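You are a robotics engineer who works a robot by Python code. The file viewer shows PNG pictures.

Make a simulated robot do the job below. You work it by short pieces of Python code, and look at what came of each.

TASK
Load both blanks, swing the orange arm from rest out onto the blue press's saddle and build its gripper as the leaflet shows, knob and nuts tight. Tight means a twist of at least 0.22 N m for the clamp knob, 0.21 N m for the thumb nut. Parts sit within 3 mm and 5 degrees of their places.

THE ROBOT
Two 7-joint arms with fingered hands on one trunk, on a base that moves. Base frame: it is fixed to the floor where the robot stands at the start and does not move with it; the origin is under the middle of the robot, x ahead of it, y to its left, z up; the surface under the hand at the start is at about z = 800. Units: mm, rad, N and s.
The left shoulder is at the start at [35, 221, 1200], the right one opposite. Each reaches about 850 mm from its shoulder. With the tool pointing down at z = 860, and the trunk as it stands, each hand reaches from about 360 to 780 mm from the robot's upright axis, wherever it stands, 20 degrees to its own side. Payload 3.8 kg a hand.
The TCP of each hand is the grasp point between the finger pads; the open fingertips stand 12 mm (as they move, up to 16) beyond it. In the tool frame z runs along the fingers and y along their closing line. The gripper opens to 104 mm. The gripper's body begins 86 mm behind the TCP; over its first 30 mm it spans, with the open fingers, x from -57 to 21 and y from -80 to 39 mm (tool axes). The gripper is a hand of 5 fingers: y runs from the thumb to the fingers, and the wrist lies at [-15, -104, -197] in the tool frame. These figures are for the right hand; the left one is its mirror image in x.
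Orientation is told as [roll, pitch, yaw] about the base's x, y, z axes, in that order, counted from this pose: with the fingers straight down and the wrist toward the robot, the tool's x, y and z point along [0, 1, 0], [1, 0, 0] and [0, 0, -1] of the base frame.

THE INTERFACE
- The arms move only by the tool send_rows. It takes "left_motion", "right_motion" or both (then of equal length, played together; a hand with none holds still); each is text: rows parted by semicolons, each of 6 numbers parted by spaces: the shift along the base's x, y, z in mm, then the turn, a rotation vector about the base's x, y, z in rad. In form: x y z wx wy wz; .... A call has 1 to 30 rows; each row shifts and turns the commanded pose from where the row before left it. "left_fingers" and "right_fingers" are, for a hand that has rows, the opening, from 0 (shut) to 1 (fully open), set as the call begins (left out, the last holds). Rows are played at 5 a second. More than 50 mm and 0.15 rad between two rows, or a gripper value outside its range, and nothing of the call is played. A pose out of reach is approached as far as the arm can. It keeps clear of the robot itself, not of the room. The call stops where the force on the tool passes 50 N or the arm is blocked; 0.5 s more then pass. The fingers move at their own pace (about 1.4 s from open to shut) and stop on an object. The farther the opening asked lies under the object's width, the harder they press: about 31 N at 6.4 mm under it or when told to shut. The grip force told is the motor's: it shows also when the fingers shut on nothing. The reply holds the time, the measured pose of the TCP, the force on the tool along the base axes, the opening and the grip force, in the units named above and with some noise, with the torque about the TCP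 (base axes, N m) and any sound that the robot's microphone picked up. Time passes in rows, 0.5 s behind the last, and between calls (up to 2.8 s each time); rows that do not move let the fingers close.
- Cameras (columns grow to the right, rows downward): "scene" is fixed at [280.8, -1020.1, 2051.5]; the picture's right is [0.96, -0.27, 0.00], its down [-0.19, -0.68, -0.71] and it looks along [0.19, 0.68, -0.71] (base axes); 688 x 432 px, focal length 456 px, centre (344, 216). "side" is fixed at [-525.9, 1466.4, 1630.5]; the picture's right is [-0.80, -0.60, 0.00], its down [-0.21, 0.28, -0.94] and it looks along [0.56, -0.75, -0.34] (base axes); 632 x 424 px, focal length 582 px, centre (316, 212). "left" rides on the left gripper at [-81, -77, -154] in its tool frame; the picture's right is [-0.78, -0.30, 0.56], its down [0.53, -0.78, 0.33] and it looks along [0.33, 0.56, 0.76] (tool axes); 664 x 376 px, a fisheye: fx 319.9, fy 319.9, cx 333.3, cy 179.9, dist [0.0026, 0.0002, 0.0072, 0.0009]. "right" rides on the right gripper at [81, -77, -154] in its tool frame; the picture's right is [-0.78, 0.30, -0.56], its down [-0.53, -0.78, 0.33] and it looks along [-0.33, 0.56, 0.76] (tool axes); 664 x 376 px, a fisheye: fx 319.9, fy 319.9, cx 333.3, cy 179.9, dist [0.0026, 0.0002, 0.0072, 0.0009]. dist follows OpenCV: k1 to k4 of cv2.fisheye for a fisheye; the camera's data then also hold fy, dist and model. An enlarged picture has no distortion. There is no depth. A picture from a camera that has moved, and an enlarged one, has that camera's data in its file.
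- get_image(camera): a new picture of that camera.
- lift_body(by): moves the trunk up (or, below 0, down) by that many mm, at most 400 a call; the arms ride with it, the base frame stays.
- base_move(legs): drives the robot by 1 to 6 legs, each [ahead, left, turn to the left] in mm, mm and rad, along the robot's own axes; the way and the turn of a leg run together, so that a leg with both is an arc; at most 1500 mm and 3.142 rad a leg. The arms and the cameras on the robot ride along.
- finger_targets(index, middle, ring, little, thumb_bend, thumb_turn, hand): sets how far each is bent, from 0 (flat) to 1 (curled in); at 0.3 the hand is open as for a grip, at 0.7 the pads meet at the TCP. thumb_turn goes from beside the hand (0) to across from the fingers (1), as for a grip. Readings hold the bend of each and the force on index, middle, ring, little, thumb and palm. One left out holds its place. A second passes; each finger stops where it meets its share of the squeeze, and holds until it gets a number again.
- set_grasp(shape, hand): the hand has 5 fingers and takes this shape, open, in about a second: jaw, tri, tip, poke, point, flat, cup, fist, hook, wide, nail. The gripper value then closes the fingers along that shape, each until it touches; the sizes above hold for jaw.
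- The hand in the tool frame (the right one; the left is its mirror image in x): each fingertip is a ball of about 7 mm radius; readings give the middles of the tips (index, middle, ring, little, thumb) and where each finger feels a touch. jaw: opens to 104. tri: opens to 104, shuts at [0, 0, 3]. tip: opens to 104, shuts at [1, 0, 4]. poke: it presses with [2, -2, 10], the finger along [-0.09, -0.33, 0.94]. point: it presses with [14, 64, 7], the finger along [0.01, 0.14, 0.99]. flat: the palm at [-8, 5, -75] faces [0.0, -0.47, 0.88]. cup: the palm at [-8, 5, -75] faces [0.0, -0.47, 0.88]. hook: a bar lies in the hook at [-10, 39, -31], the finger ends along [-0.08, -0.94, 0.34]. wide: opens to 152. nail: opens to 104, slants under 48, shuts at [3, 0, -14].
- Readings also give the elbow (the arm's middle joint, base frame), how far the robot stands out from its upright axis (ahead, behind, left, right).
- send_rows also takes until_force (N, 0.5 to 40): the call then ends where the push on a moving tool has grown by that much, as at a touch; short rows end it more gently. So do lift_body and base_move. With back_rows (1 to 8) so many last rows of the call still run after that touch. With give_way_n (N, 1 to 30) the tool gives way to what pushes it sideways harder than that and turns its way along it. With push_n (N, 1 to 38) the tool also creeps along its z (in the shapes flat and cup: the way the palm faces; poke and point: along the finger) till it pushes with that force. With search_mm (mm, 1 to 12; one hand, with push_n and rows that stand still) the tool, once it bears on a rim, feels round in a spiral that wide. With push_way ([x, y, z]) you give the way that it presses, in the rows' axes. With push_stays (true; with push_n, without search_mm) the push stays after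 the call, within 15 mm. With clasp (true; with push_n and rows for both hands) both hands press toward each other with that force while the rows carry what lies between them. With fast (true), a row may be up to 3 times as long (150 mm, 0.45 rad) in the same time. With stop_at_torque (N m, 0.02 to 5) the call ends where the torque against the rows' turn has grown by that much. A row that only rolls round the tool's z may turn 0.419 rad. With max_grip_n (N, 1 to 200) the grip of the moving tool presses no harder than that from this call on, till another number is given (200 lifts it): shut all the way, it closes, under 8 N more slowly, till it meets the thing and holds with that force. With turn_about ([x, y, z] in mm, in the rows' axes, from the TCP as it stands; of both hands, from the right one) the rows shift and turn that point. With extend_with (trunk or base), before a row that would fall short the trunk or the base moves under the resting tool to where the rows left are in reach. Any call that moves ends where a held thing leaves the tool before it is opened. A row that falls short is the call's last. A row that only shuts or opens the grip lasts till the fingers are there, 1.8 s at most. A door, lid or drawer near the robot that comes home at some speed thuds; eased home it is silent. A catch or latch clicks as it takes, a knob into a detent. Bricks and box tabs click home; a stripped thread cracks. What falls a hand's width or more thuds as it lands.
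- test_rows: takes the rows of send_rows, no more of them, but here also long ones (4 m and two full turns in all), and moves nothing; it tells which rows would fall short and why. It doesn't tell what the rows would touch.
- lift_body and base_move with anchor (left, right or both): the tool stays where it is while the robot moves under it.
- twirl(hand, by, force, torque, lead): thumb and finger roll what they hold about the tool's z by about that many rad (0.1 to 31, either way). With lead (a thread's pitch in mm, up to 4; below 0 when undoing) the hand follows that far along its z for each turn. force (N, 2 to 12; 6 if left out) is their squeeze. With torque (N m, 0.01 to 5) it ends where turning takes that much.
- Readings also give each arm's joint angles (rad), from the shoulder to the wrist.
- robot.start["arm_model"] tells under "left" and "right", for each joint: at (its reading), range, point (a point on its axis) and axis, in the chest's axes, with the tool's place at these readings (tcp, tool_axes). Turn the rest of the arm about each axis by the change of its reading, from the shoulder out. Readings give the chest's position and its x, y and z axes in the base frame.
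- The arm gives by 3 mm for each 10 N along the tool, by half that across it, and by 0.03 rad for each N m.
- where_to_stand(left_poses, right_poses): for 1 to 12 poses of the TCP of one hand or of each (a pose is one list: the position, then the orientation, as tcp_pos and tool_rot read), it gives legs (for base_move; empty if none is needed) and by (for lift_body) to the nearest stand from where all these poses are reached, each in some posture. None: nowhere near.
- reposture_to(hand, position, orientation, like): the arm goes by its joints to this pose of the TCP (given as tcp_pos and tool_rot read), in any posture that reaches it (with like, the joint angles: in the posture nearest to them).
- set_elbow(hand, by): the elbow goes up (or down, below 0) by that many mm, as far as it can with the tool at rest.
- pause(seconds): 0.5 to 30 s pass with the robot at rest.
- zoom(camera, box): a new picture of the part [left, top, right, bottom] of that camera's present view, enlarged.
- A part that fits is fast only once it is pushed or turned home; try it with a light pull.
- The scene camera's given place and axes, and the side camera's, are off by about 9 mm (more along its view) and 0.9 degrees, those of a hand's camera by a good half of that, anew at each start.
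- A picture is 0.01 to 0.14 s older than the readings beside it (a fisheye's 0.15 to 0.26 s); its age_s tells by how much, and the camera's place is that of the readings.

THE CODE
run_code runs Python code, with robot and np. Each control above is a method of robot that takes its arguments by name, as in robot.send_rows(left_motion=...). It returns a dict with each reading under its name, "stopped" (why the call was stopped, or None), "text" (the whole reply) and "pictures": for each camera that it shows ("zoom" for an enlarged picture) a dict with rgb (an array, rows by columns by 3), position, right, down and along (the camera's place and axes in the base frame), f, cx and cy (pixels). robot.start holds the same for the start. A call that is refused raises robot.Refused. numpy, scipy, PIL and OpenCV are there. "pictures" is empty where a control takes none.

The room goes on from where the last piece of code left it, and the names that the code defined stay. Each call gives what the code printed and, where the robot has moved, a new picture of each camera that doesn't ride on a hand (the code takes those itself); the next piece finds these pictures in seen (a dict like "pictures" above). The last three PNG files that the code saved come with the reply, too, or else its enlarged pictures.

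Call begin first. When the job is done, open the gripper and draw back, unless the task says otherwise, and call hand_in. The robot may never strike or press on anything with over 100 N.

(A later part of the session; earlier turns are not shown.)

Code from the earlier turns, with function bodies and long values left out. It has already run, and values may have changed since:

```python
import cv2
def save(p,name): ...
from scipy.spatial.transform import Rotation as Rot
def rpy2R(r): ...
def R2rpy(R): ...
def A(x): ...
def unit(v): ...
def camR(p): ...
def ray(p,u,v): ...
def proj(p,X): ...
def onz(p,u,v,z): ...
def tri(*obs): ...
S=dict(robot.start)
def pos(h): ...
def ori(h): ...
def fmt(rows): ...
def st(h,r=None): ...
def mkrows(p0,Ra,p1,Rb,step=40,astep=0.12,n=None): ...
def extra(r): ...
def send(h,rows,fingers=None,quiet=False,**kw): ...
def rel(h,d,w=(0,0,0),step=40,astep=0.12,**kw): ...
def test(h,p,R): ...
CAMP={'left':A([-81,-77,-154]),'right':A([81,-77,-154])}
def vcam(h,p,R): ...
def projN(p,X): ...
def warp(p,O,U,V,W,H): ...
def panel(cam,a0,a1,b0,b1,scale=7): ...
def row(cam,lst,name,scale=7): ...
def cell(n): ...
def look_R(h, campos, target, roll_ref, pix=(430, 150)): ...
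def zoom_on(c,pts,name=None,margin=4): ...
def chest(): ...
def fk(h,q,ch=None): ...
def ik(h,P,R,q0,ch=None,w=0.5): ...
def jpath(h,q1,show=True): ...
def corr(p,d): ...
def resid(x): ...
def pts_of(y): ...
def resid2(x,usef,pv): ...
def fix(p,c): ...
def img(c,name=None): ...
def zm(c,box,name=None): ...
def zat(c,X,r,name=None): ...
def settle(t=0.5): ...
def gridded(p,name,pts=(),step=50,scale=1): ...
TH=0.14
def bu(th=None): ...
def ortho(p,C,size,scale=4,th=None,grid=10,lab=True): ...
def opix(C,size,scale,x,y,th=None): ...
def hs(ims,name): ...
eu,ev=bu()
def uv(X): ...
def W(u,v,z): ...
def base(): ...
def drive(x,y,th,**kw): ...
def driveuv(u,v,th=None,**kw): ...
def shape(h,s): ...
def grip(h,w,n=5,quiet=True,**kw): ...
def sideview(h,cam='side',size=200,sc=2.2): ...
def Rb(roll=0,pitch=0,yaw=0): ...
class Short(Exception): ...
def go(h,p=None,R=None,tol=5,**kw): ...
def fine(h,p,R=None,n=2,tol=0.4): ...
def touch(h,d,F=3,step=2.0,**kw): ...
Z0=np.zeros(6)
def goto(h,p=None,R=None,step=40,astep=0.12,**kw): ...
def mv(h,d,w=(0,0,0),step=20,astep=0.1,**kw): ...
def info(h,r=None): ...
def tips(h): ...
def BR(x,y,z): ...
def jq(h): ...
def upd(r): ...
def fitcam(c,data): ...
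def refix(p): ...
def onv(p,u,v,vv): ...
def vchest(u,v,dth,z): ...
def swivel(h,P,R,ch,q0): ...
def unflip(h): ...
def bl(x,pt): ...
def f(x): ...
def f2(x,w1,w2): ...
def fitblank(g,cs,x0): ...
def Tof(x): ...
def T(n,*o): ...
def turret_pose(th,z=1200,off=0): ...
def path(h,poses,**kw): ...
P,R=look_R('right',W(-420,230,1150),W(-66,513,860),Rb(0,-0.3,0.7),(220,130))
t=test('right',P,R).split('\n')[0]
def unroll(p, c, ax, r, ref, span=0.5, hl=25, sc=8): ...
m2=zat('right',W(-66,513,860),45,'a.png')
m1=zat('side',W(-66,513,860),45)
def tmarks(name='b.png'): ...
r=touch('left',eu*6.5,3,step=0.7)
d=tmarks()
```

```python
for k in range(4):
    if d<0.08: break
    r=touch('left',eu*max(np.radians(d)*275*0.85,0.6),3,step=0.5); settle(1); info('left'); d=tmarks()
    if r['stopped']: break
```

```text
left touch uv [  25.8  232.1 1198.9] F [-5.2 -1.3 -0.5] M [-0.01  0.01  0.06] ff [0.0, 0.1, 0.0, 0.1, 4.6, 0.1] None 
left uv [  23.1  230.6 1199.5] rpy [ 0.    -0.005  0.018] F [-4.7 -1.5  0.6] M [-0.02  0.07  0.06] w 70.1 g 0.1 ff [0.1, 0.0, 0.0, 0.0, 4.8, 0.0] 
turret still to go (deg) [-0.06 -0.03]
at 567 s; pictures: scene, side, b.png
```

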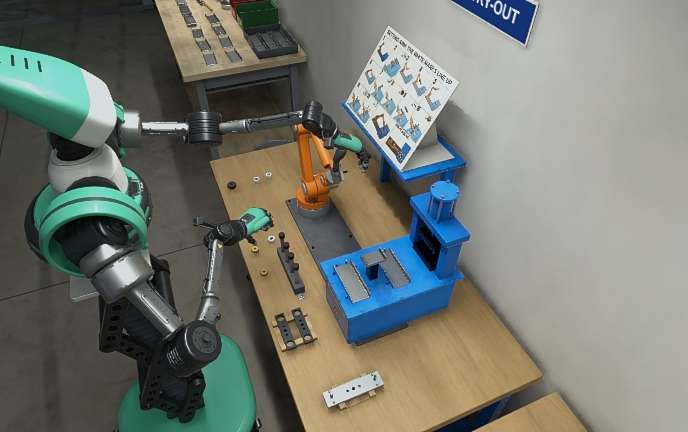

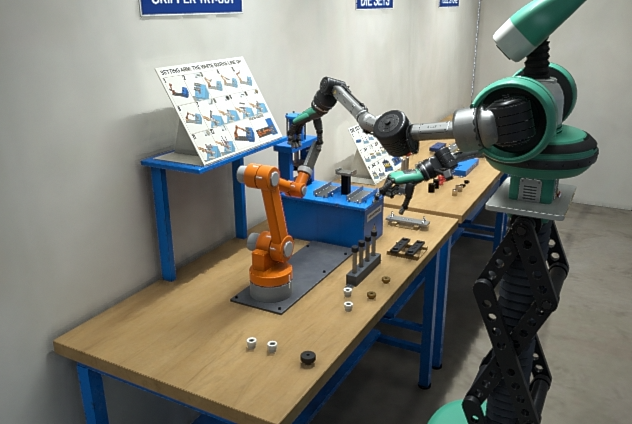

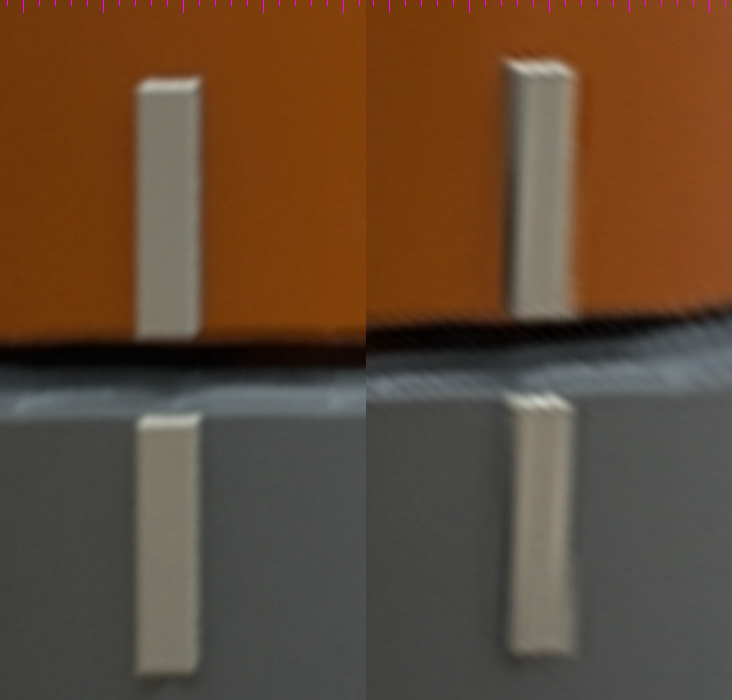

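```python
mv('left',-eu*8); go('left',pos('left')+[0,0,70],step=15); d=tmarks()
P,R=look_R('left',W(-280,470,1330),W(0,290,1140),Rb(0,-0.3,-0.5),(450,150)); print(uv(P),R2rpy(R))
go('left',W(-150,380,1300),step=30); go('left',P,R,step=30); jq('left')
go('right',W(-260,60,1150),Rb(0,-0.2,0.4),step=30)
Rr=Rb(0.78,0,0); go('right',W(-10,130,1290),Rr,step=30); settle(); jq('right')
p1=zat('left',W(0,280,1150),110,'a.png'); p2=zat('right',W(0,260,1170),90,'b.png'); p3=zat('side',W(0,280,1150),110,'c.png')
```

```text
left uv [  17.7  232.4 1200. ] rpy [ 0.    -0.005  0.018] F [-0.61 -0.32 -0.17] M [0.02 0.04 0.  ] w 65.8 g 0.1 ff [0.1, 0.0, 0.0, 0.1, 0.0, 0.1] 
left uv [  18.6  232.5 1268.7] err [ 0.9  0.2 -1.3] rpy [ 0.    -0.005  0.018] F [ 0.5  0.4 -1.5] w 66.6  
turret still to go (deg) [-0.06 -0.03]
[-114.744  463.471 1235.905] [-0.035 -0.545 -0.374]
left uv [-150.   380.8 1300.2] err [-0.1  0.7  0.2] rpy [ 0.001 -0.005  0.018] F [ 0.4 -0.6 -0.1] w 66.6  
left uv [-115.1  463.7 1234.7] err [-0.4  0.2 -1.2] rpy [-0.037 -0.543 -0.377] F [ 0.7  0.3 -0.4] w 66.6  
   left q [0.349, 1.035, -0.195, 2.012, 1.222, -0.757, -0.012] elbow uv [-552.  704. 1241.] chest [-672.  236. 1375.]
right uv [-260.3   59.9 1149.2] err [-0.3 -0.1 -0.8] rpy [ 0.002 -0.208  0.546] F [0.4 0.5 0.8] w 79.3  
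right uv [  -8.7  130.5 1291.6] err [1.2 0.7 1.6] rpy [0.774 0.006 0.14 ] F [-0.1  0.5 -0.1] w 79.3  
   right q [1.189, 0.625, -0.794, 1.342, 1.349, -1.063, 0.754] elbow uv [-391. -138. 1299.] chest [-672.  236. 1374.]
at 580 s; pictures: scene, side, a.png, b.png, c.png
```

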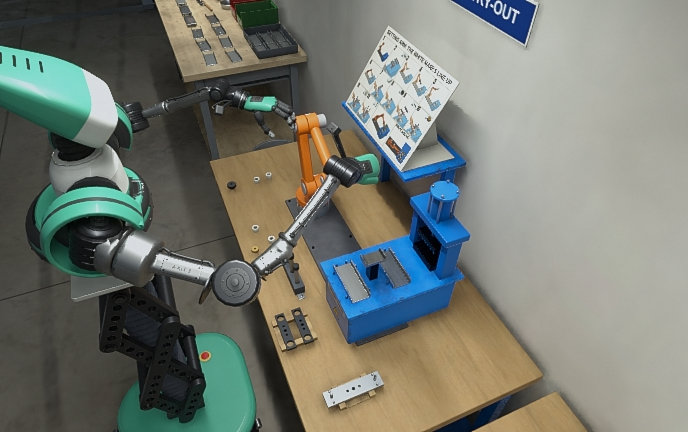

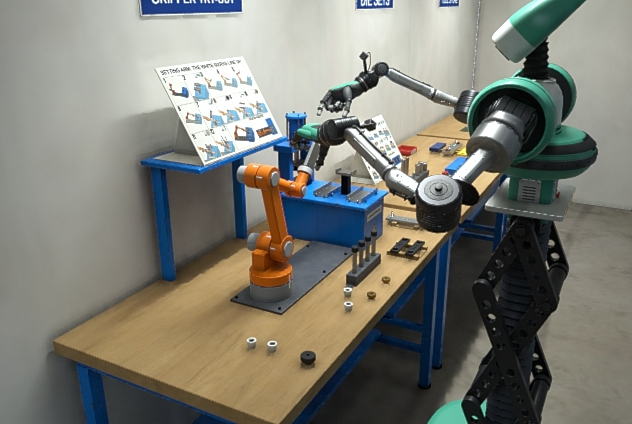

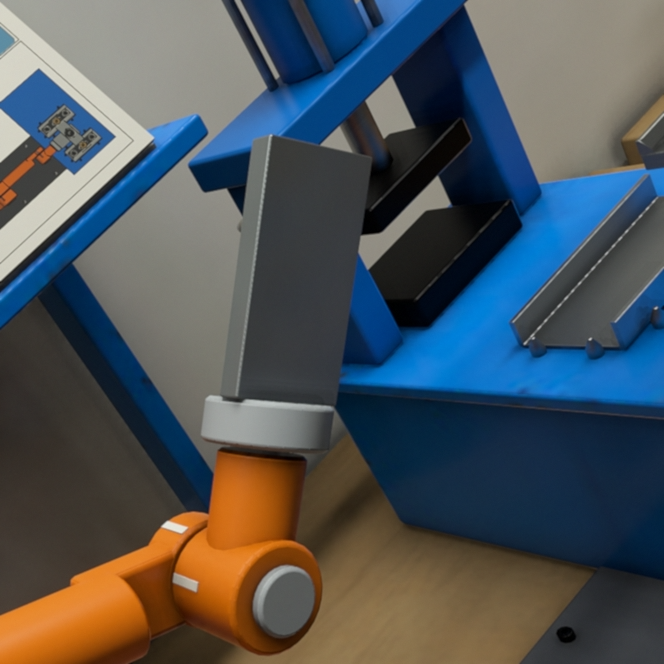

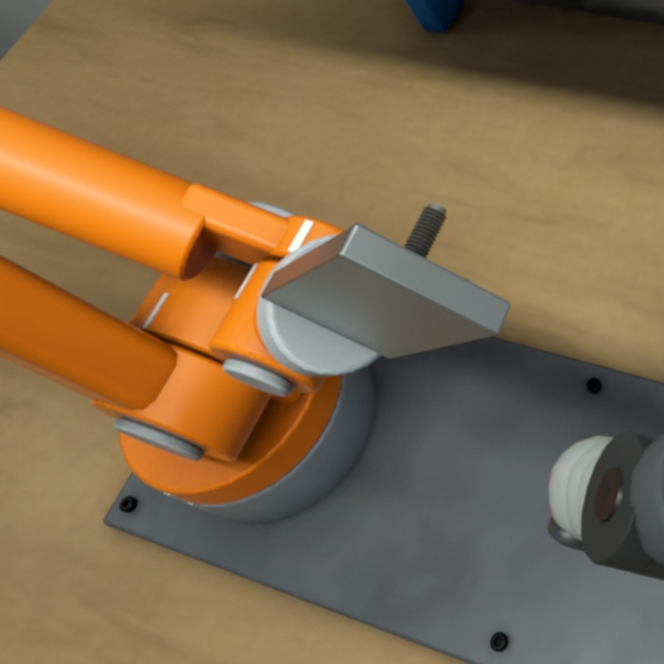

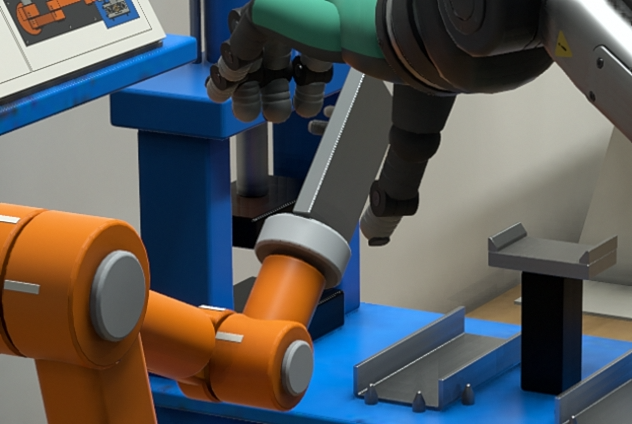

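```python
a=T('tt back',(p1,271,135),(p2,342,256)); b=T('tt face',(p1,253,139),(p2,357,224)); c=T('lt back',(p1,371,157),(p2,498,336)); d_=T('tr back',(p1,239,398),(p2,261,296)); e_=T('lr back',(p1,335,405),(p2,389,359)); wc=T('wrist cap',(p1,290,602),(p2,255,380))
ax=unit((a+c)/2-(d_+e_)/2); wd=unit(a-c+d_-e_); nn=np.cross(wd,ax); nn*=np.sign(nn@eu)
def uvd(x): return A([x@eu,x@ev,x[2]])
print('axis',uvd(ax),'width',uvd(wd),'normal',uvd(nn),np.degrees(np.arcsin(ax[2])),np.linalg.norm(a-c),np.linalg.norm(a-d_))
# cross-section of the flange disc seen along the axis
root=(d_+e_)/2
def planeimg(p,C,ex,ey,size,sc): 
    n=int(size*sc); im=warp(p,C-ex*size/2+ey*size/2,ex*size,-ey*size,n,n); cv2.drawMarker(im,(n//2,n//2),(255,0,255),cv2.MARKER_CROSS,11,1)
    for k in range(-int(size/20),int(size/20)+1): q=int(n/2+k*10*sc); cv2.line(im,(q,0),(q,8),(255,0,255),1); cv2.line(im,(0,q),(8,q),(255,0,255),1)
    return im
im=planeimg(p2,root,nn,wd,80,8); cv2.circle(im,(320+72,320),208,(255,0,255),1); cv2.circle(im,(320+40,320),208,(0,255,0),1); hs([im],'a.png')
```

```text
tt back [ -10.8  241.9 1223.9] [0.4, 0.4]
tt face [  -1.8  242.2 1224.4] [0.2, 0.2]
lt back [ -10.9  207.4 1189.2] [0.5, 0.5]
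tr back [ -11.4  309.2 1157.8] [0.2, 0.2]
lr back [ -11.5  274.9 1123.4] [0.5, 0.5]
wrist cap [ -26.4  345.6 1088.1] [0.2, 0.2]
axis [ 0.007 -0.714  0.7  ] width [0.002 0.705 0.709] normal [ 1.     0.003 -0.006] 44.40336892707467 48.900191995529426 94.36443202098822
at 580 s; pictures: a.png
```

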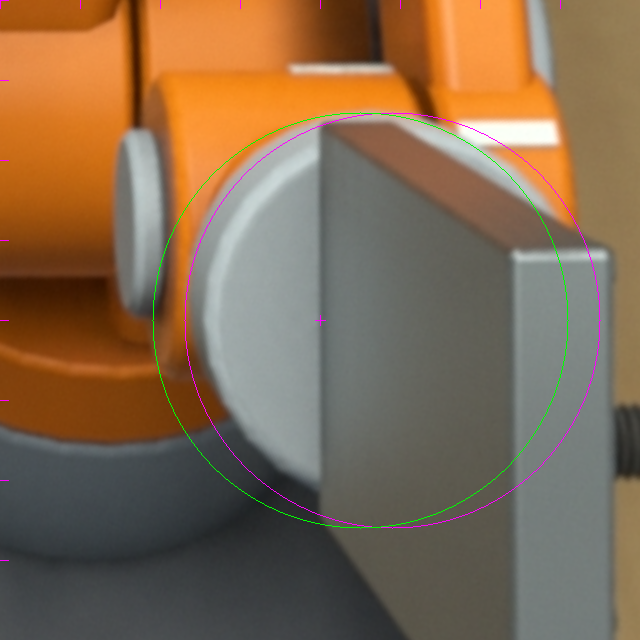

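```python
tipb=(a+c)/2; A0=root+10*nn
Rg=np.c_[np.cross(nn,-ax),nn,-ax]; Pg=tipb+6*nn-9.5*ax
krot=unit(np.cross(nn,wd))
def rollpose(t):
    Q=Rot.from_rotvec(krot*t).as_matrix(); return A0+Q@(Pg-A0),Q@Rg
shape('right','tri'); grip('right',34,5)
go('right',Pg+ax*35,Rg,step=15); fine('right',Pg+ax*25,Rg)
r=touch('right',Pg-pos('right'),3,step=2); settle(); info('right'); jq('right')
pp,RR=pos('right'),ori('right'); rows=[]
for t in np.linspace(0.1,1.6,10):
    P_,R_=rollpose(t); rows.append(np.r_[P_-pp,Rot.from_matrix(R_@RR.T).as_rotvec()]); pp,RR=P_,R_
print(robot.test_rows(right_motion=fmt(rows))['text'].split('\n')[0])
zat('right',Pg,60,'a.png'); zat('left',Pg-ax*30,90,'b.png')
```

```text
right uv [  -5.6  206.2 1224.3] err [-0.8 -0.4 -0.1] rpy [0.802 0.004 0.141] F [ 0.4 -0.7 -0.2] w 34.7  
right fine uv [  -3.2  211.8 1217.1] err [ 1.8 -1.5 -0.3] [-0.002  0.003 -0.   ]
right touch uv [  -5.   231.4 1199.4] F [0.6 0.7 0.2] M [ 0.   -0.03  0.  ] ff [0.1, 0.0, 0.0, 0.0, 0.0, 0.0] None 
right uv [  -4.7  231.6 1199.2] rpy [0.794 0.009 0.142] F [ 0.4  0.3 -1.2] M [-0.02  0.01  0.  ] w 34.7 g 0.0 ff [0.0, 0.0, 0.1, 0.1, 0.1, 0.1] 
   right q [1.077, 0.445, -0.915, 1.3, 1.154, -0.86, 0.876] elbow uv [-385.  -91. 1263.] chest [-672.  237. 1377.]
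right hand would fall short: row 9, 10 (row 9: the arm is stretched; short by 2.0 mm and 0.192 rad; the last pose is in reach with the trunk moved by -250.0 mm; with extend_with the robot looks for a place from which the rows are in reach)
at 590 s; pictures: scene, side, a.png, b.png
```

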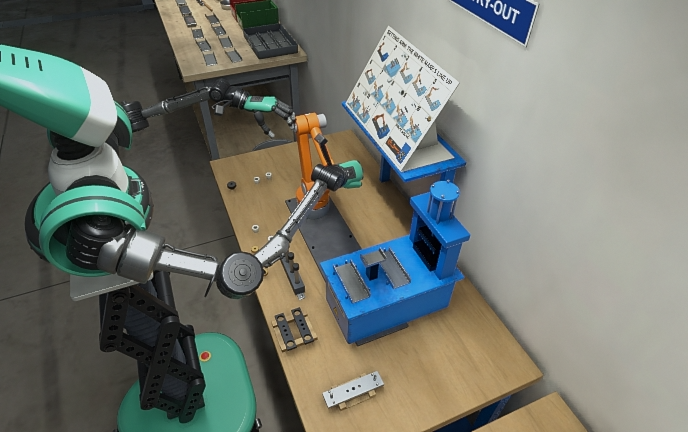

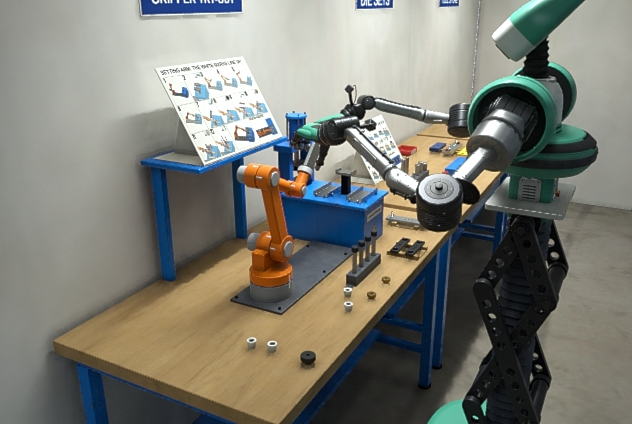

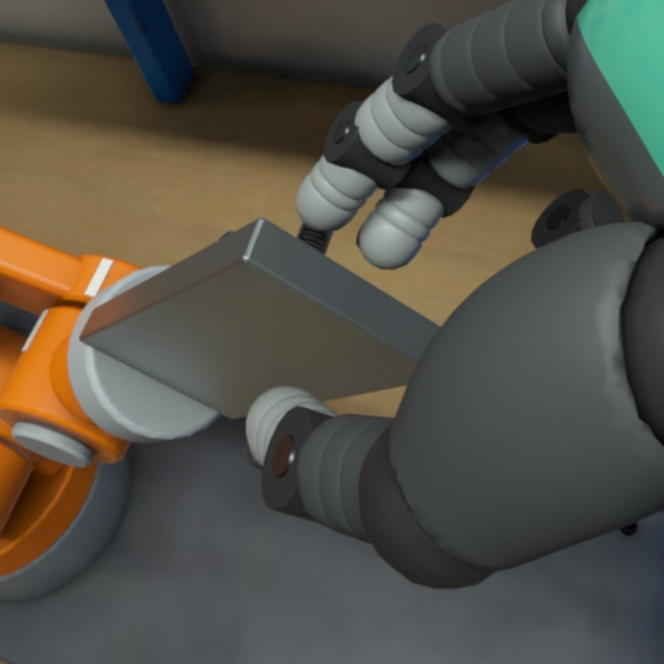

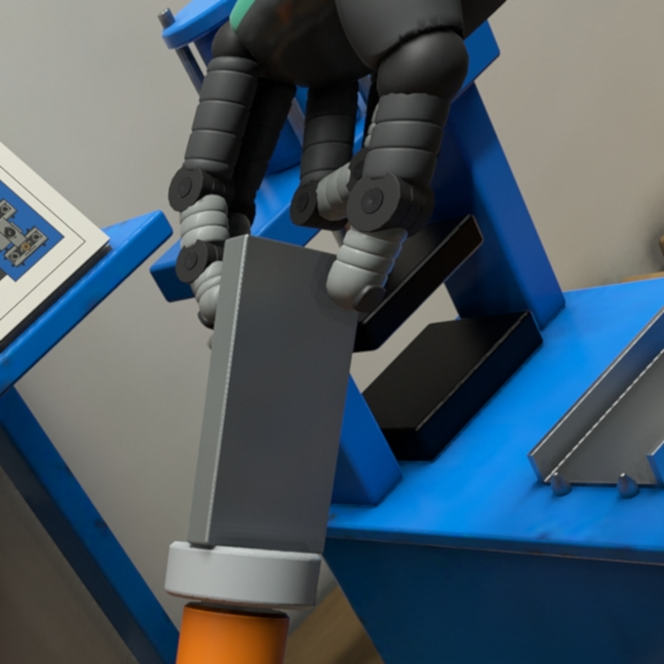

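```python
go('right',Pg+ax*50,Rg,step=15)
go('left',pos('left')-eu*75+ev*20,step=25); jq('left')
driveuv(-575,215,TH,anchor='right'); info('right'); info('left'); jq('right')
go('right',Pg+ax*25,Rg,step=15); fine('right',Pg+ax*25,Rg)
r=touch('right',Pg-pos('right'),3,step=2); settle(); info('right'); jq('right')
pp,RR=pos('right'),ori('right'); rows=[]
for t in np.linspace(0.1,1.65,10):
    P_,R_=rollpose(t); rows.append(np.r_[P_-pp,Rot.from_matrix(R_@RR.T).as_rotvec()]); pp,RR=P_,R_
print(robot.test_rows(right_motion=fmt(rows))['text'].split('\n')[0])
zat('right',Pg,60,'a.png')
```

```text
right uv [  -5.2  195.3 1235.2] err [-0.5 -0.5  0.3] rpy [0.801 0.003 0.151] F [ 0.2 -0.5 -0.5] w 34.7  
left uv [-189.9  483.  1236.3] err [0.2 0.3 2. ] rpy [-0.037 -0.54  -0.376] F [-0.1  0.1 -0.2] w 66.6  
   left q [-0.232, 1.115, 0.332, 2.258, 1.319, -0.712, -0.026] elbow uv [-634.  724. 1254.] chest [-672.  237. 1377.]
base [  9.7   -79.7     0.139] uv [-570.595  217.046    0.   ]  None
right uv [  -5.6  195.7 1235.5] rpy [0.798 0.005 0.148] F [-0.3 -0.1  0.9] M [-0.03 -0.02  0.  ] w 34.7 g 0.0 ff [0.1, 0.0, 0.1, 0.1, 0.1, 0.1] 
left uv [-120.4  464.7 1236.6] rpy [-0.037 -0.542 -0.374] F [-0.2  0.5  0.5] M [-0.02 -0.03 -0.01] w 66.6 g 0.1 ff [0.1, 0.0, 0.0, 0.1, 0.1, 0.1] 
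   right q [1.028, 0.661, -0.89, 1.691, 1.122, -0.939, 1.094] elbow uv [-342. -165. 1263.] chest [-603.  216. 1373.]
right uv [  -2.9  212.7 1217.1] err [ 1.9 -0.6 -0.3] rpy [0.799 0.006 0.14 ] F [-0.5  0.   0.2] w 34.7  
right fine uv [  -5.6  211.9 1215.7] err [-0.6 -1.8 -1.7] [-0.002  0.001  0.002]
right touch uv [  -6.1  232.3 1200.2] F [-0.2  0.4 -1.2] M [ 0.03  0.   -0.01] ff [0.0, 0.0, 0.0, 0.0, 0.1, 0.1] None 
right uv [  -6.1  232.5 1199.9] rpy [0.794 0.007 0.145] F [-0.5 -0.9 -0.2] M [-0.02  0.    0.  ] w 34.7 g 0.1 ff [0.1, 0.1, 0.0, 0.0, 0.0, 0.0] 
   right q [0.99, 0.574, -0.941, 1.662, 0.997, -0.899, 1.157] elbow uv [-334. -141. 1245.] chest [-601.  218. 1373.]
every row is in reach
at 601 s; pictures: scene, side, a.png
```

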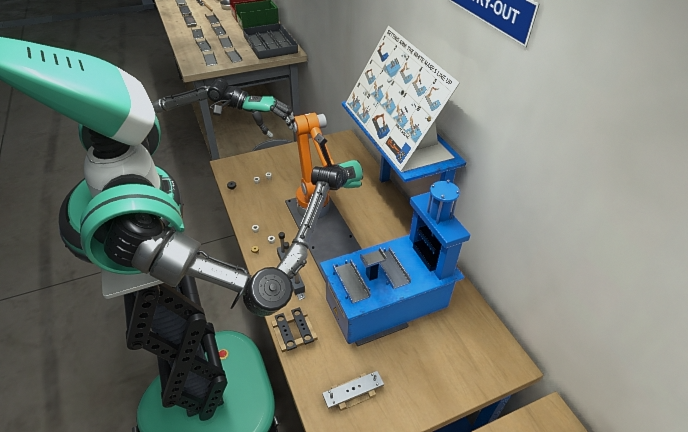

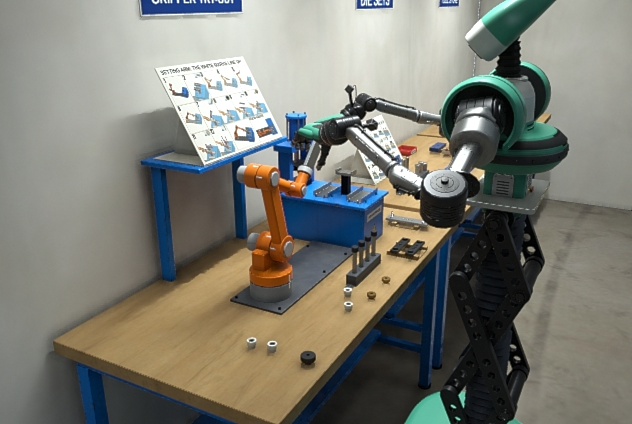

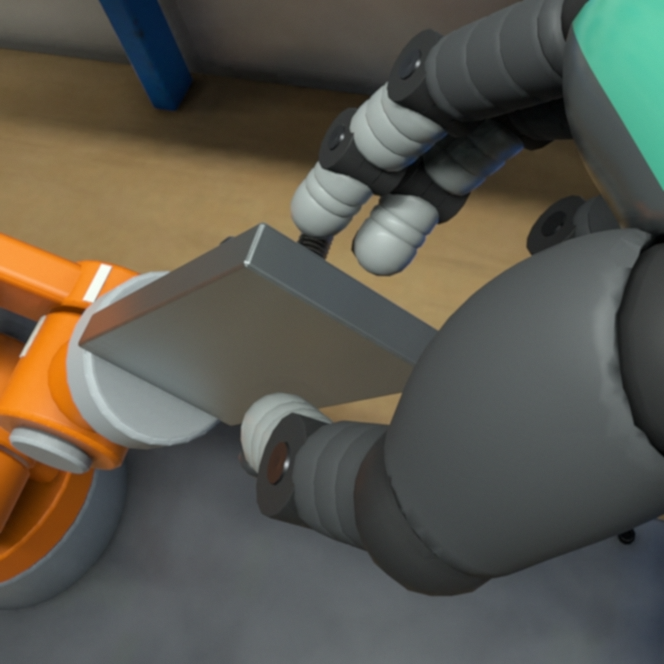

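```python
r=grip('right',0,6,max_grip_n=20); info('right',r); tips('right')
Pg=pos('right').copy(); Rg=ori('right').copy()
r=path('right',[rollpose(t) for t in np.linspace(0.04,0.36,9)],stop_at_torque=0.45); print(r['stopped']); r=settle(); info('right',r); tips('right'); print('Mz',A(S['right_moment'])@krot)
zat('right',Pg,60,'a.png'); zat('left',Pg-ax*50,100,'b.png')
```

```text
right uv [  -5.8  232.5 1199.9] rpy [0.793 0.006 0.143] F [ 0.5  -0.07  0.17] M [ 0.03  0.   -0.06] w 5.2 g 19.5 ff [11.2, 8.1, 0.0, 0.0, 18.7, 0.0] 
  tips [[9.1, 9.3, 3.8], [-9.6, 10.3, 3.1], [-25.4, -7.2, -63.2], [-36.0, -7.2, -67.6], [-0.5, -10.3, 1.9]] touch [[9.6, 4.5, 3.7], [-9.4, 5.2, 2.8], None, None, [0.1, -4.6, 1.7]]
right uv [  -5.8  231.8 1198.9] rpy [ 0.768 -0.244  0.396] F [ 2.2 -0.3  0.3] M [ 0.01  0.11 -0.16] w 5.4 g 19.3 ff [16.6, 5.9, 0.1, 0.1, 20.2, 0.0] 
None
right uv [  -5.9  231.8 1198.9] rpy [ 0.768 -0.244  0.396] F [ 3.18 -0.13  0.82] M [ 0.02  0.13 -0.18] w 5.4 g 20.2 ff [17.6, 6.0, 0.0, 0.1, 20.5, 0.1] 
  tips [[7.9, 12.0, 4.5], [-9.5, 7.0, 3.4], [-25.0, -3.8, -65.4], [-36.3, -5.3, -70.8], [2.3, -10.3, 2.9]] touch [[8.8, 7.6, 3.7], [-7.7, 2.0, 3.0], None, None, [0.8, -5.5, 2.3]]
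Mz -0.21595992810393957
at 607 s; pictures: scene, side, a.png, b.png
```

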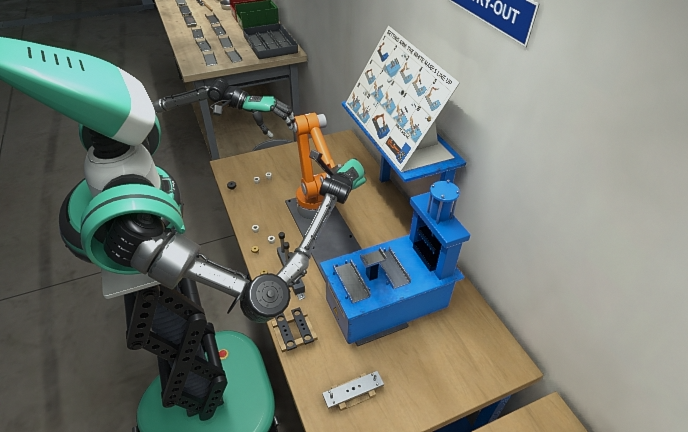

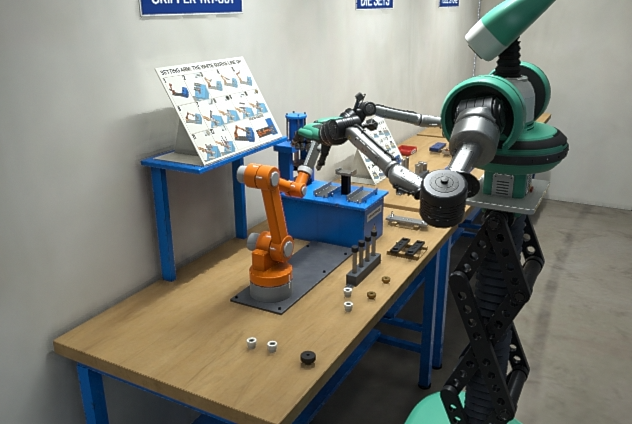

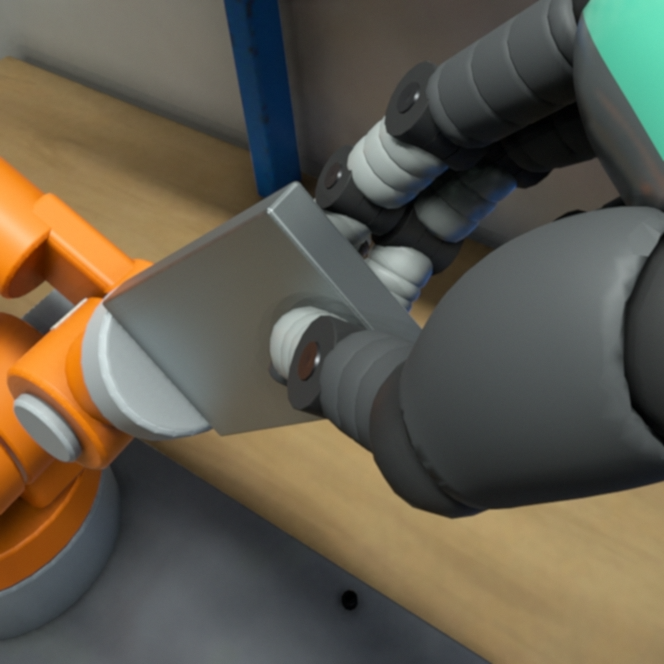

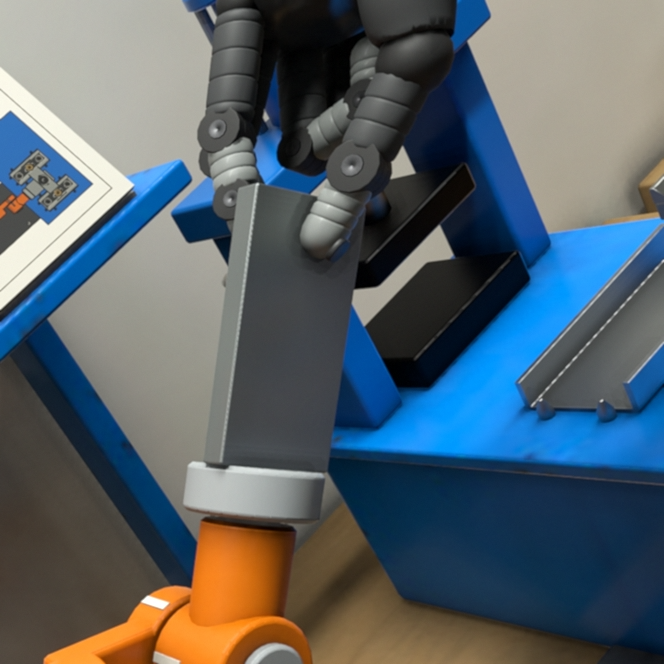

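```python
r=path('right',[rollpose(t) for t in np.linspace(0.3,0,5)]); grip('right',34,4); info('right')
go('right',Pg+ax*50,Rg,step=15)
Rw=np.c_[np.cross(-wd,-ax),-wd,-ax]; Pw=tipb+5*nn-10.5*ax-1.0*wd
print(test('right',Pw+ax*50,Rw).split('\n')[0], 'cam',uv(Pw+Rw@CAMP['right']))
go('right',Pw+ax*50,Rw,fingers=70/104); jq('right'); settle()
p1=zat('left',W(0,280,1150),110,'a.png'); p2=zat('right',W(0,250,1185),70,'b.png')
gridded(p1,'a.png',[a,b,c,d_,e_]); gridded(p2,'b.png',[a,b,c,d_,e_])
```

```text
right uv [  -5.6  233.5 1199.9] rpy [0.795 0.003 0.148] F [0.9 0.4 0.2] M [-0.03  0.03 -0.11] w 4.3 g 19.8 ff [10.4, 8.3, 0.1, 0.0, 17.7, 0.0] 
right uv [  -5.   233.1 1200.2] rpy [ 0.794 -0.001  0.152] F [0.4 0.5 0.5] M [0.02 0.02 0.01] w 34.6 g 0.1 ff [0.0, 0.1, 0.0, 0.0, 0.0, 0.0] 
right uv [  -5.8  194.5 1234.7] err [-0.  -2.3 -0.2] rpy [0.787 0.004 0.143] F [ 0.2 -0.4  0.5] w 34.6  
every row is in reach cam [  76.221  175.988 1360.364]
right uv [  -5.7  198.  1234.7] err [-0.4  2.3  1.2] rpy [-0.011  0.794 -1.437] F [0.4 0.3 0. ] w 68.3  
   right q [1.381, 0.225, -0.949, 1.073, 1.223, -1.874, 2.307] elbow uv [-273.  -45. 1336.] chest [-601.  217. 1372.]
at 616 s; pictures: scene, side, a.png, b.png
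```

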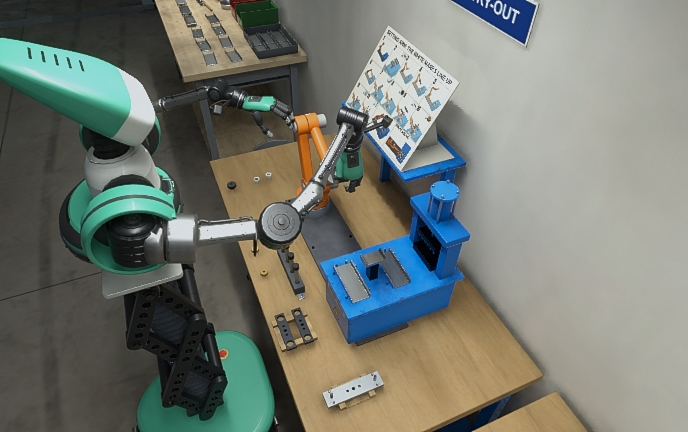

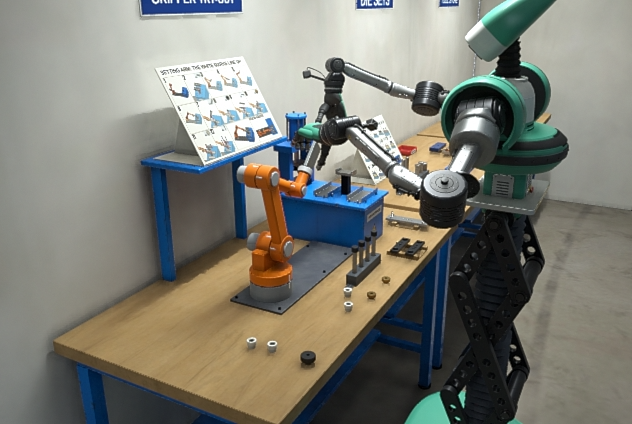

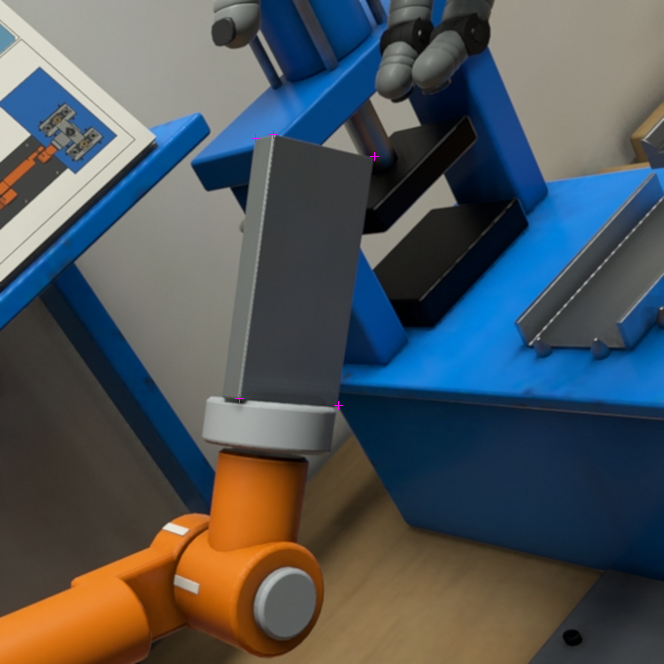

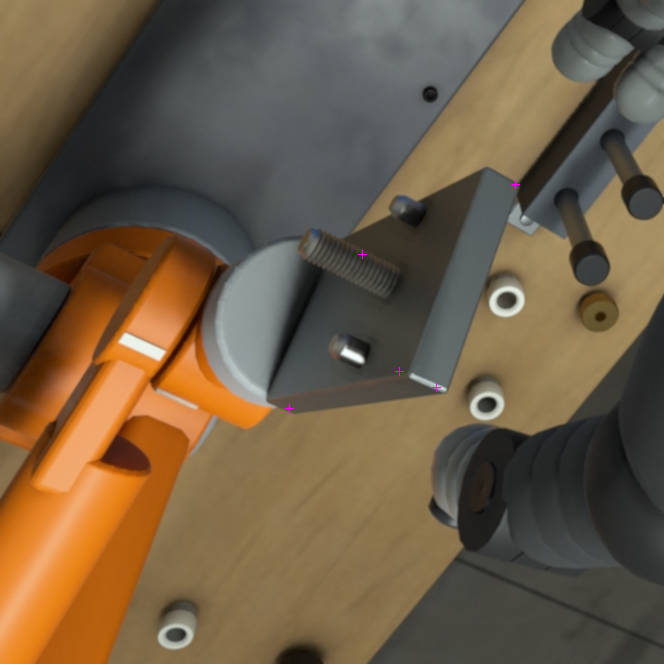

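```python
sh=-1.2*eu; A0=A0+sh
Q=Rot.from_rotvec(krot*0.04).as_matrix(); Pw2=A0+Q@(Pw+sh-A0); Rw2=Q@Rw
go('right',Pw2+ax*22,Rw2,step=12); fine('right',Pw2+ax*22,Rw2)
r=touch('right',Pw2-pos('right'),3,step=2); settle(); fine('right',Pw2,Rw2,n=1,tol=1.0)
r=grip('right',0,6,max_grip_n=22); info('right',r); tips('right')
Pg=pos('right').copy(); Rg=ori('right').copy()
r=path('right',[rollpose(t) for t in np.linspace(0.05,0.4,8)],stop_at_torque=0.6); print(r['stopped']); r=settle(); info('right',r); tips('right'); print('Mz',A(S['right_moment'])@krot)
zat('right',Pg,60,'a.png'); zat('left',Pg-ax*50,100,'b.png')
```

```text
right uv [  -8.2  214.7 1213.6] err [-1.2 -1.  -0.1] rpy [ 0.034  0.796 -1.38 ] F [-0.3  0.5 -0.4] w 68.3  
right fine uv [  -6.8  216.  1214.1] err [0.  0.4 0.4] [ 0.002 -0.001 -0.005]
right touch uv [  -7.6  231.9 1199.1] F [0.  0.1 0.1] M [-0.01  0.   -0.01] ff [0.0, 0.0, 0.0, 0.0, 0.0, 0.0] None 
right fine uv [  -6.2  230.3 1196.8] err [ 1.  -0.9 -1.6] [ 0.001 -0.002  0.006]
right uv [  -5.5  233.9 1200.8] rpy [ 0.04   0.797 -1.368] F [0.2  1.95 1.91] M [ 0.07 -0.04 -0.04] w 11.3 g 22.0 ff [16.0, 11.1, 0.0, 0.1, 15.5, 0.1] 
  tips [[9.2, 9.1, 3.7], [-10.8, 3.6, -0.3], [-25.4, -4.9, -64.6], [-37.0, -5.3, -69.9], [-1.1, -11.9, 0.5]] touch [[4.3, 8.4, 2.6], [-6.3, 19.8, -8.7], None, None, [-1.0, -7.4, 1.7]]
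right uv [ -14.4  230.7 1199. ] rpy [ 0.396  0.712 -0.856] F [-11.8  -1.4   3.2] M [ 0.21  0.14 -0.61] w 5.7 g 22.3 ff [19.3, 30.5, 0.0, 0.1, 18.5, 0.1] 
None
right uv [ -14.4  230.6 1198.9] rpy [ 0.397  0.713 -0.855] F [-12.08  -1.18   2.82] M [ 0.23  0.16 -0.58] w 5.7 g 22.6 ff [19.2, 30.6, 0.0, 0.0, 18.5, 0.0] 
  tips [[9.6, 9.4, 3.5], [-9.8, 0.9, 1.4], [-25.3, -3.6, -65.9], [-37.0, -5.3, -69.9], [1.9, -10.9, 2.3]] touch [[5.6, 9.1, 3.8], [-6.5, 19.6, -9.7], None, None, [1.2, -7.3, 2.8]]
Mz -0.4968336761964111
at 629 s; pictures: scene, side, a.png, b.png
```

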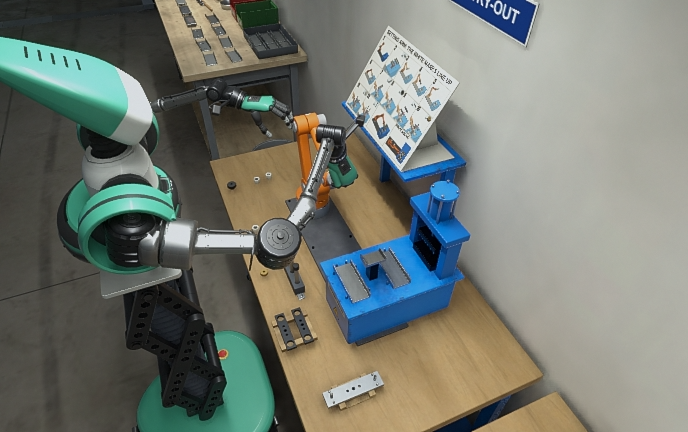

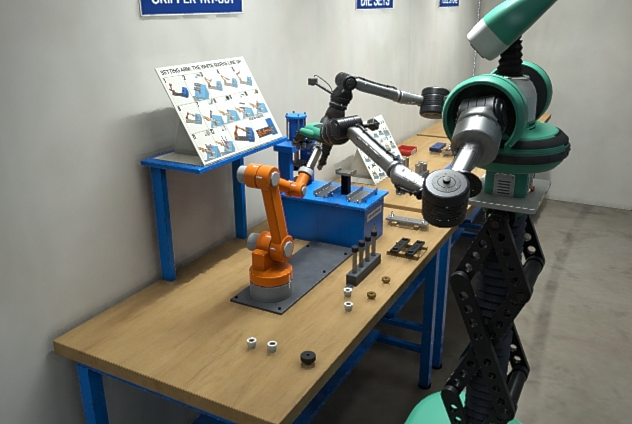

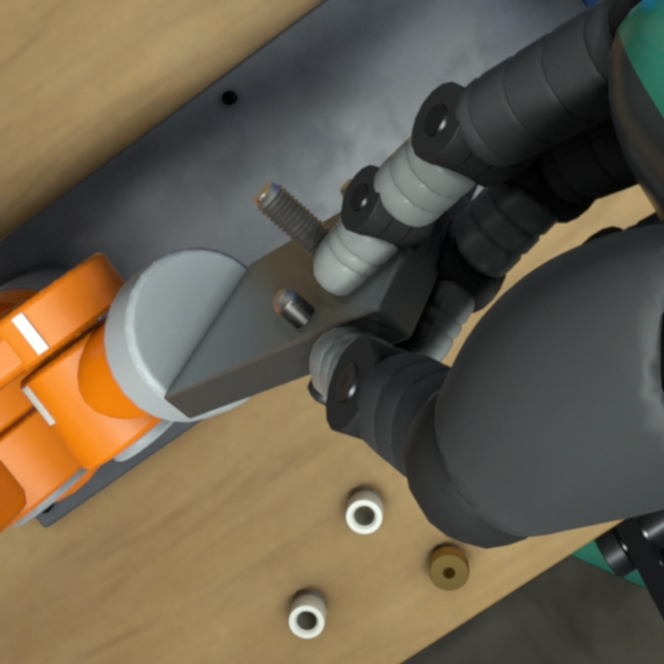

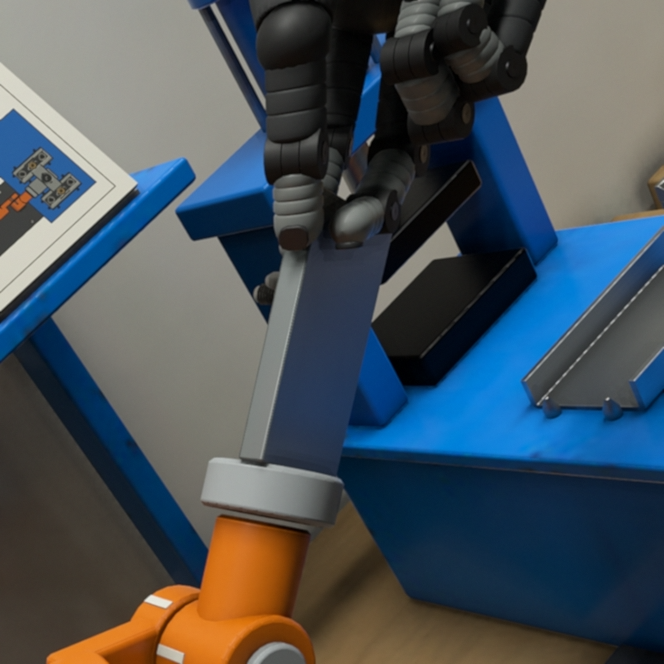

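```python
r=send('right',[Z0]*8,give_way_n=1.5,quiet=True); info('right',r); tips('right')
r=grip('right',72,6); info('right',r)
r=touch('right',ax*45,6,step=3); settle(); info('right')
p1=zat('left',W(0,280,1150),110,'a.png'); p2=zat('right',W(0,250,1175),70,'b.png')
m1=zat('side',W(-66,513,860),45); hs([unroll(m1,W(-2,513,862),[0,0,1],65.5,-eu,0.2,25,14)],'c.png')
```

```text
right uv [ -14.9  234.1 1199.7] rpy [ 0.404  0.727 -0.892] F [-3.87  0.7   2.09] M [ 0.06  0.01 -0.18] w 2.6 g 22.4 ff [14.0, 13.7, 0.1, 0.0, 15.7, 0.1] 
  tips [[11.1, 7.4, 3.8], [-10.2, -4.0, -1.9], [-25.3, -3.6, -65.9], [-37.0, -5.3, -69.9], [2.3, -7.8, 1.2]] touch [[6.7, 6.0, 4.1], [-3.6, 15.1, -9.5], None, None, [2.9, -3.7, 1.4]]
right uv [ -18.   229.8 1198.3] rpy [ 0.378  0.731 -0.921] F [-8.37 -1.9   0.39] M [-0.1   0.4  -0.46] w 72.2 g 0.0 ff [6.6, 18.0, 0.0, 0.1, 0.1, 0.0] 
right touch uv [ -16.2  226.5 1197.3] F [-3.1 -0.1 -0.7] M [ 0.03  0.16 -0.21] ff [15.8, 19.0, 0.0, 0.0, 0.0, 0.0] stopped in row 4 (right hand): the force on the tool changed by as much as was asked; the commanded pose now lies on the row's line, as far along as the tool got stopped in row 4 (right hand): the force on the tool changed by as much as was asked; the commanded pose now lies on the row's line, as far along as the tool got
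right uv [ -16.3  226.9 1197.5] rpy [ 0.369  0.744 -0.93 ] F [-3.6 -1.   0.4] M [ 0.    0.12 -0.21] w 71.4 g 0.0 ff [17.2, 20.5, 0.1, 0.0, 0.0, 0.0]
at 637 s; pictures: scene, side, a.png, b.png, c.png
```

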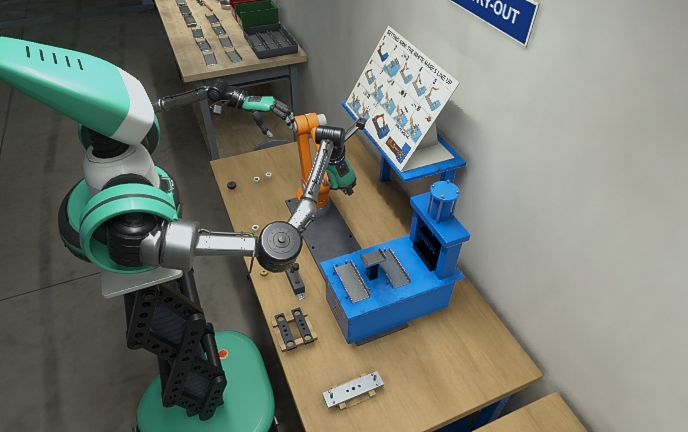

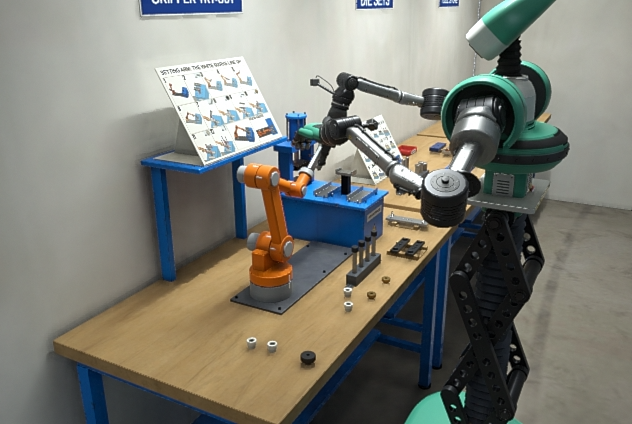

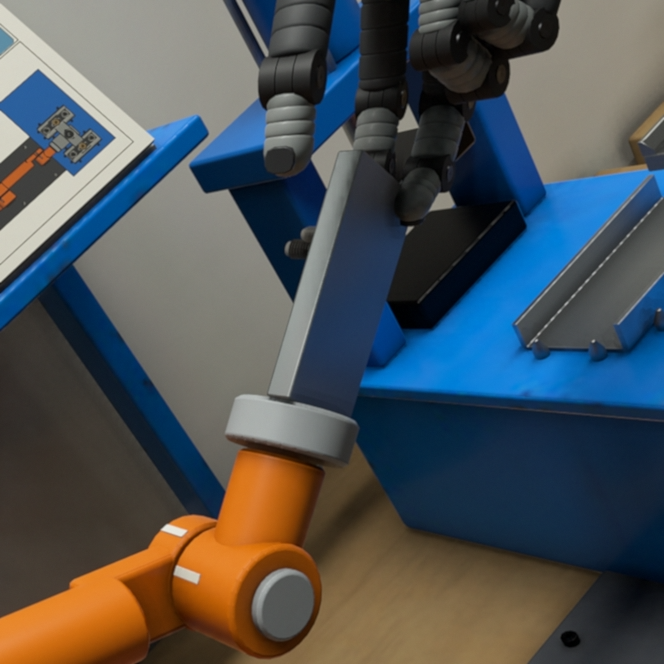

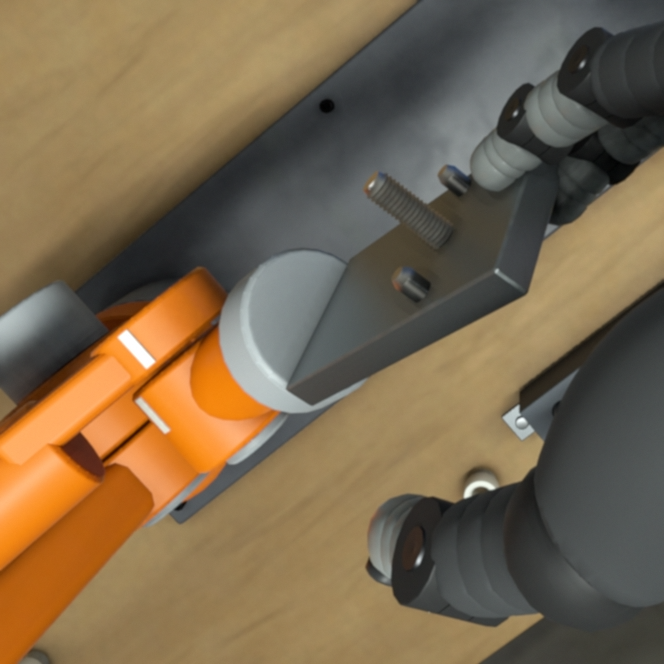

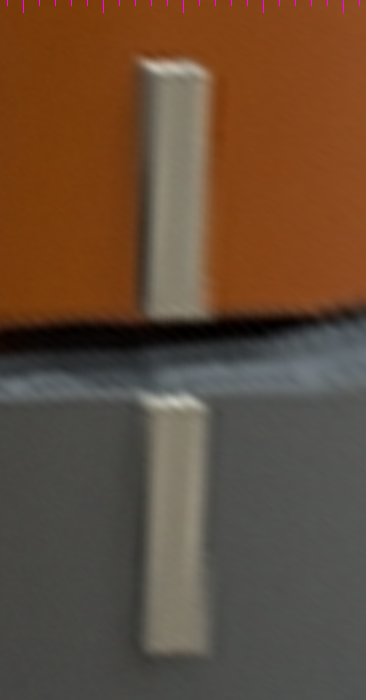

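```python
tips('right'); print(S['right_bend'])
r=upd(robot.finger_targets(middle=0.25,hand='right')); info('right',r); tips('right')
r=upd(robot.finger_targets(index=0.28,hand='right')); info('right',r); tips('right')
p2=zat('right',W(0,250,1175),70,'b.png'); p1=zat('left',W(0,280,1150),110,'a.png')
```

```text
tips [[10.4, 42.0, 4.4], [-7.1, 43.3, 4.5], [-25.2, -7.2, -55.1], [-36.6, -7.5, -61.7], [-0.1, -43.5, 3.1]] touch [[5.9, 41.9, 3.6], [-3.7, 47.9, -0.3], None, None, None]
[0.43, 0.42, 0.95, 0.96, 0.42, 0.99]
right uv [ -13.9  226.9 1198.5] rpy [ 0.381  0.739 -0.916] F [-0.85  2.45  2.34] M [ 0.05 -0.11  0.1 ] w 72.0 g 1.2 ff [3.2, 0.0, 0.0, 0.0, 0.0, 0.0] 
  tips [[6.3, 43.6, 4.3], [-3.0, 72.1, -0.1], [-25.2, -7.2, -55.1], [-36.6, -7.5, -61.7], [-0.1, -43.5, 3.1]] touch [[1.6, 43.2, 4.5], None, None, None, None]
right uv [ -16.3  228.1 1198.7] rpy [ 0.377  0.742 -0.92 ] F [1.58 0.87 1.08] M [0.02 0.   0.  ] w 90.6 g 0.5 ff [0.2, 0.0, 0.0, 0.1, 0.1, 0.1] 
  tips [[7.3, 62.0, 2.2], [-11.0, 67.7, 2.6], [-25.2, -7.2, -55.1], [-36.6, -7.5, -61.7], [-0.1, -43.5, 3.1]] touch None
at 640 s; pictures: scene, side, b.png, a.png
```

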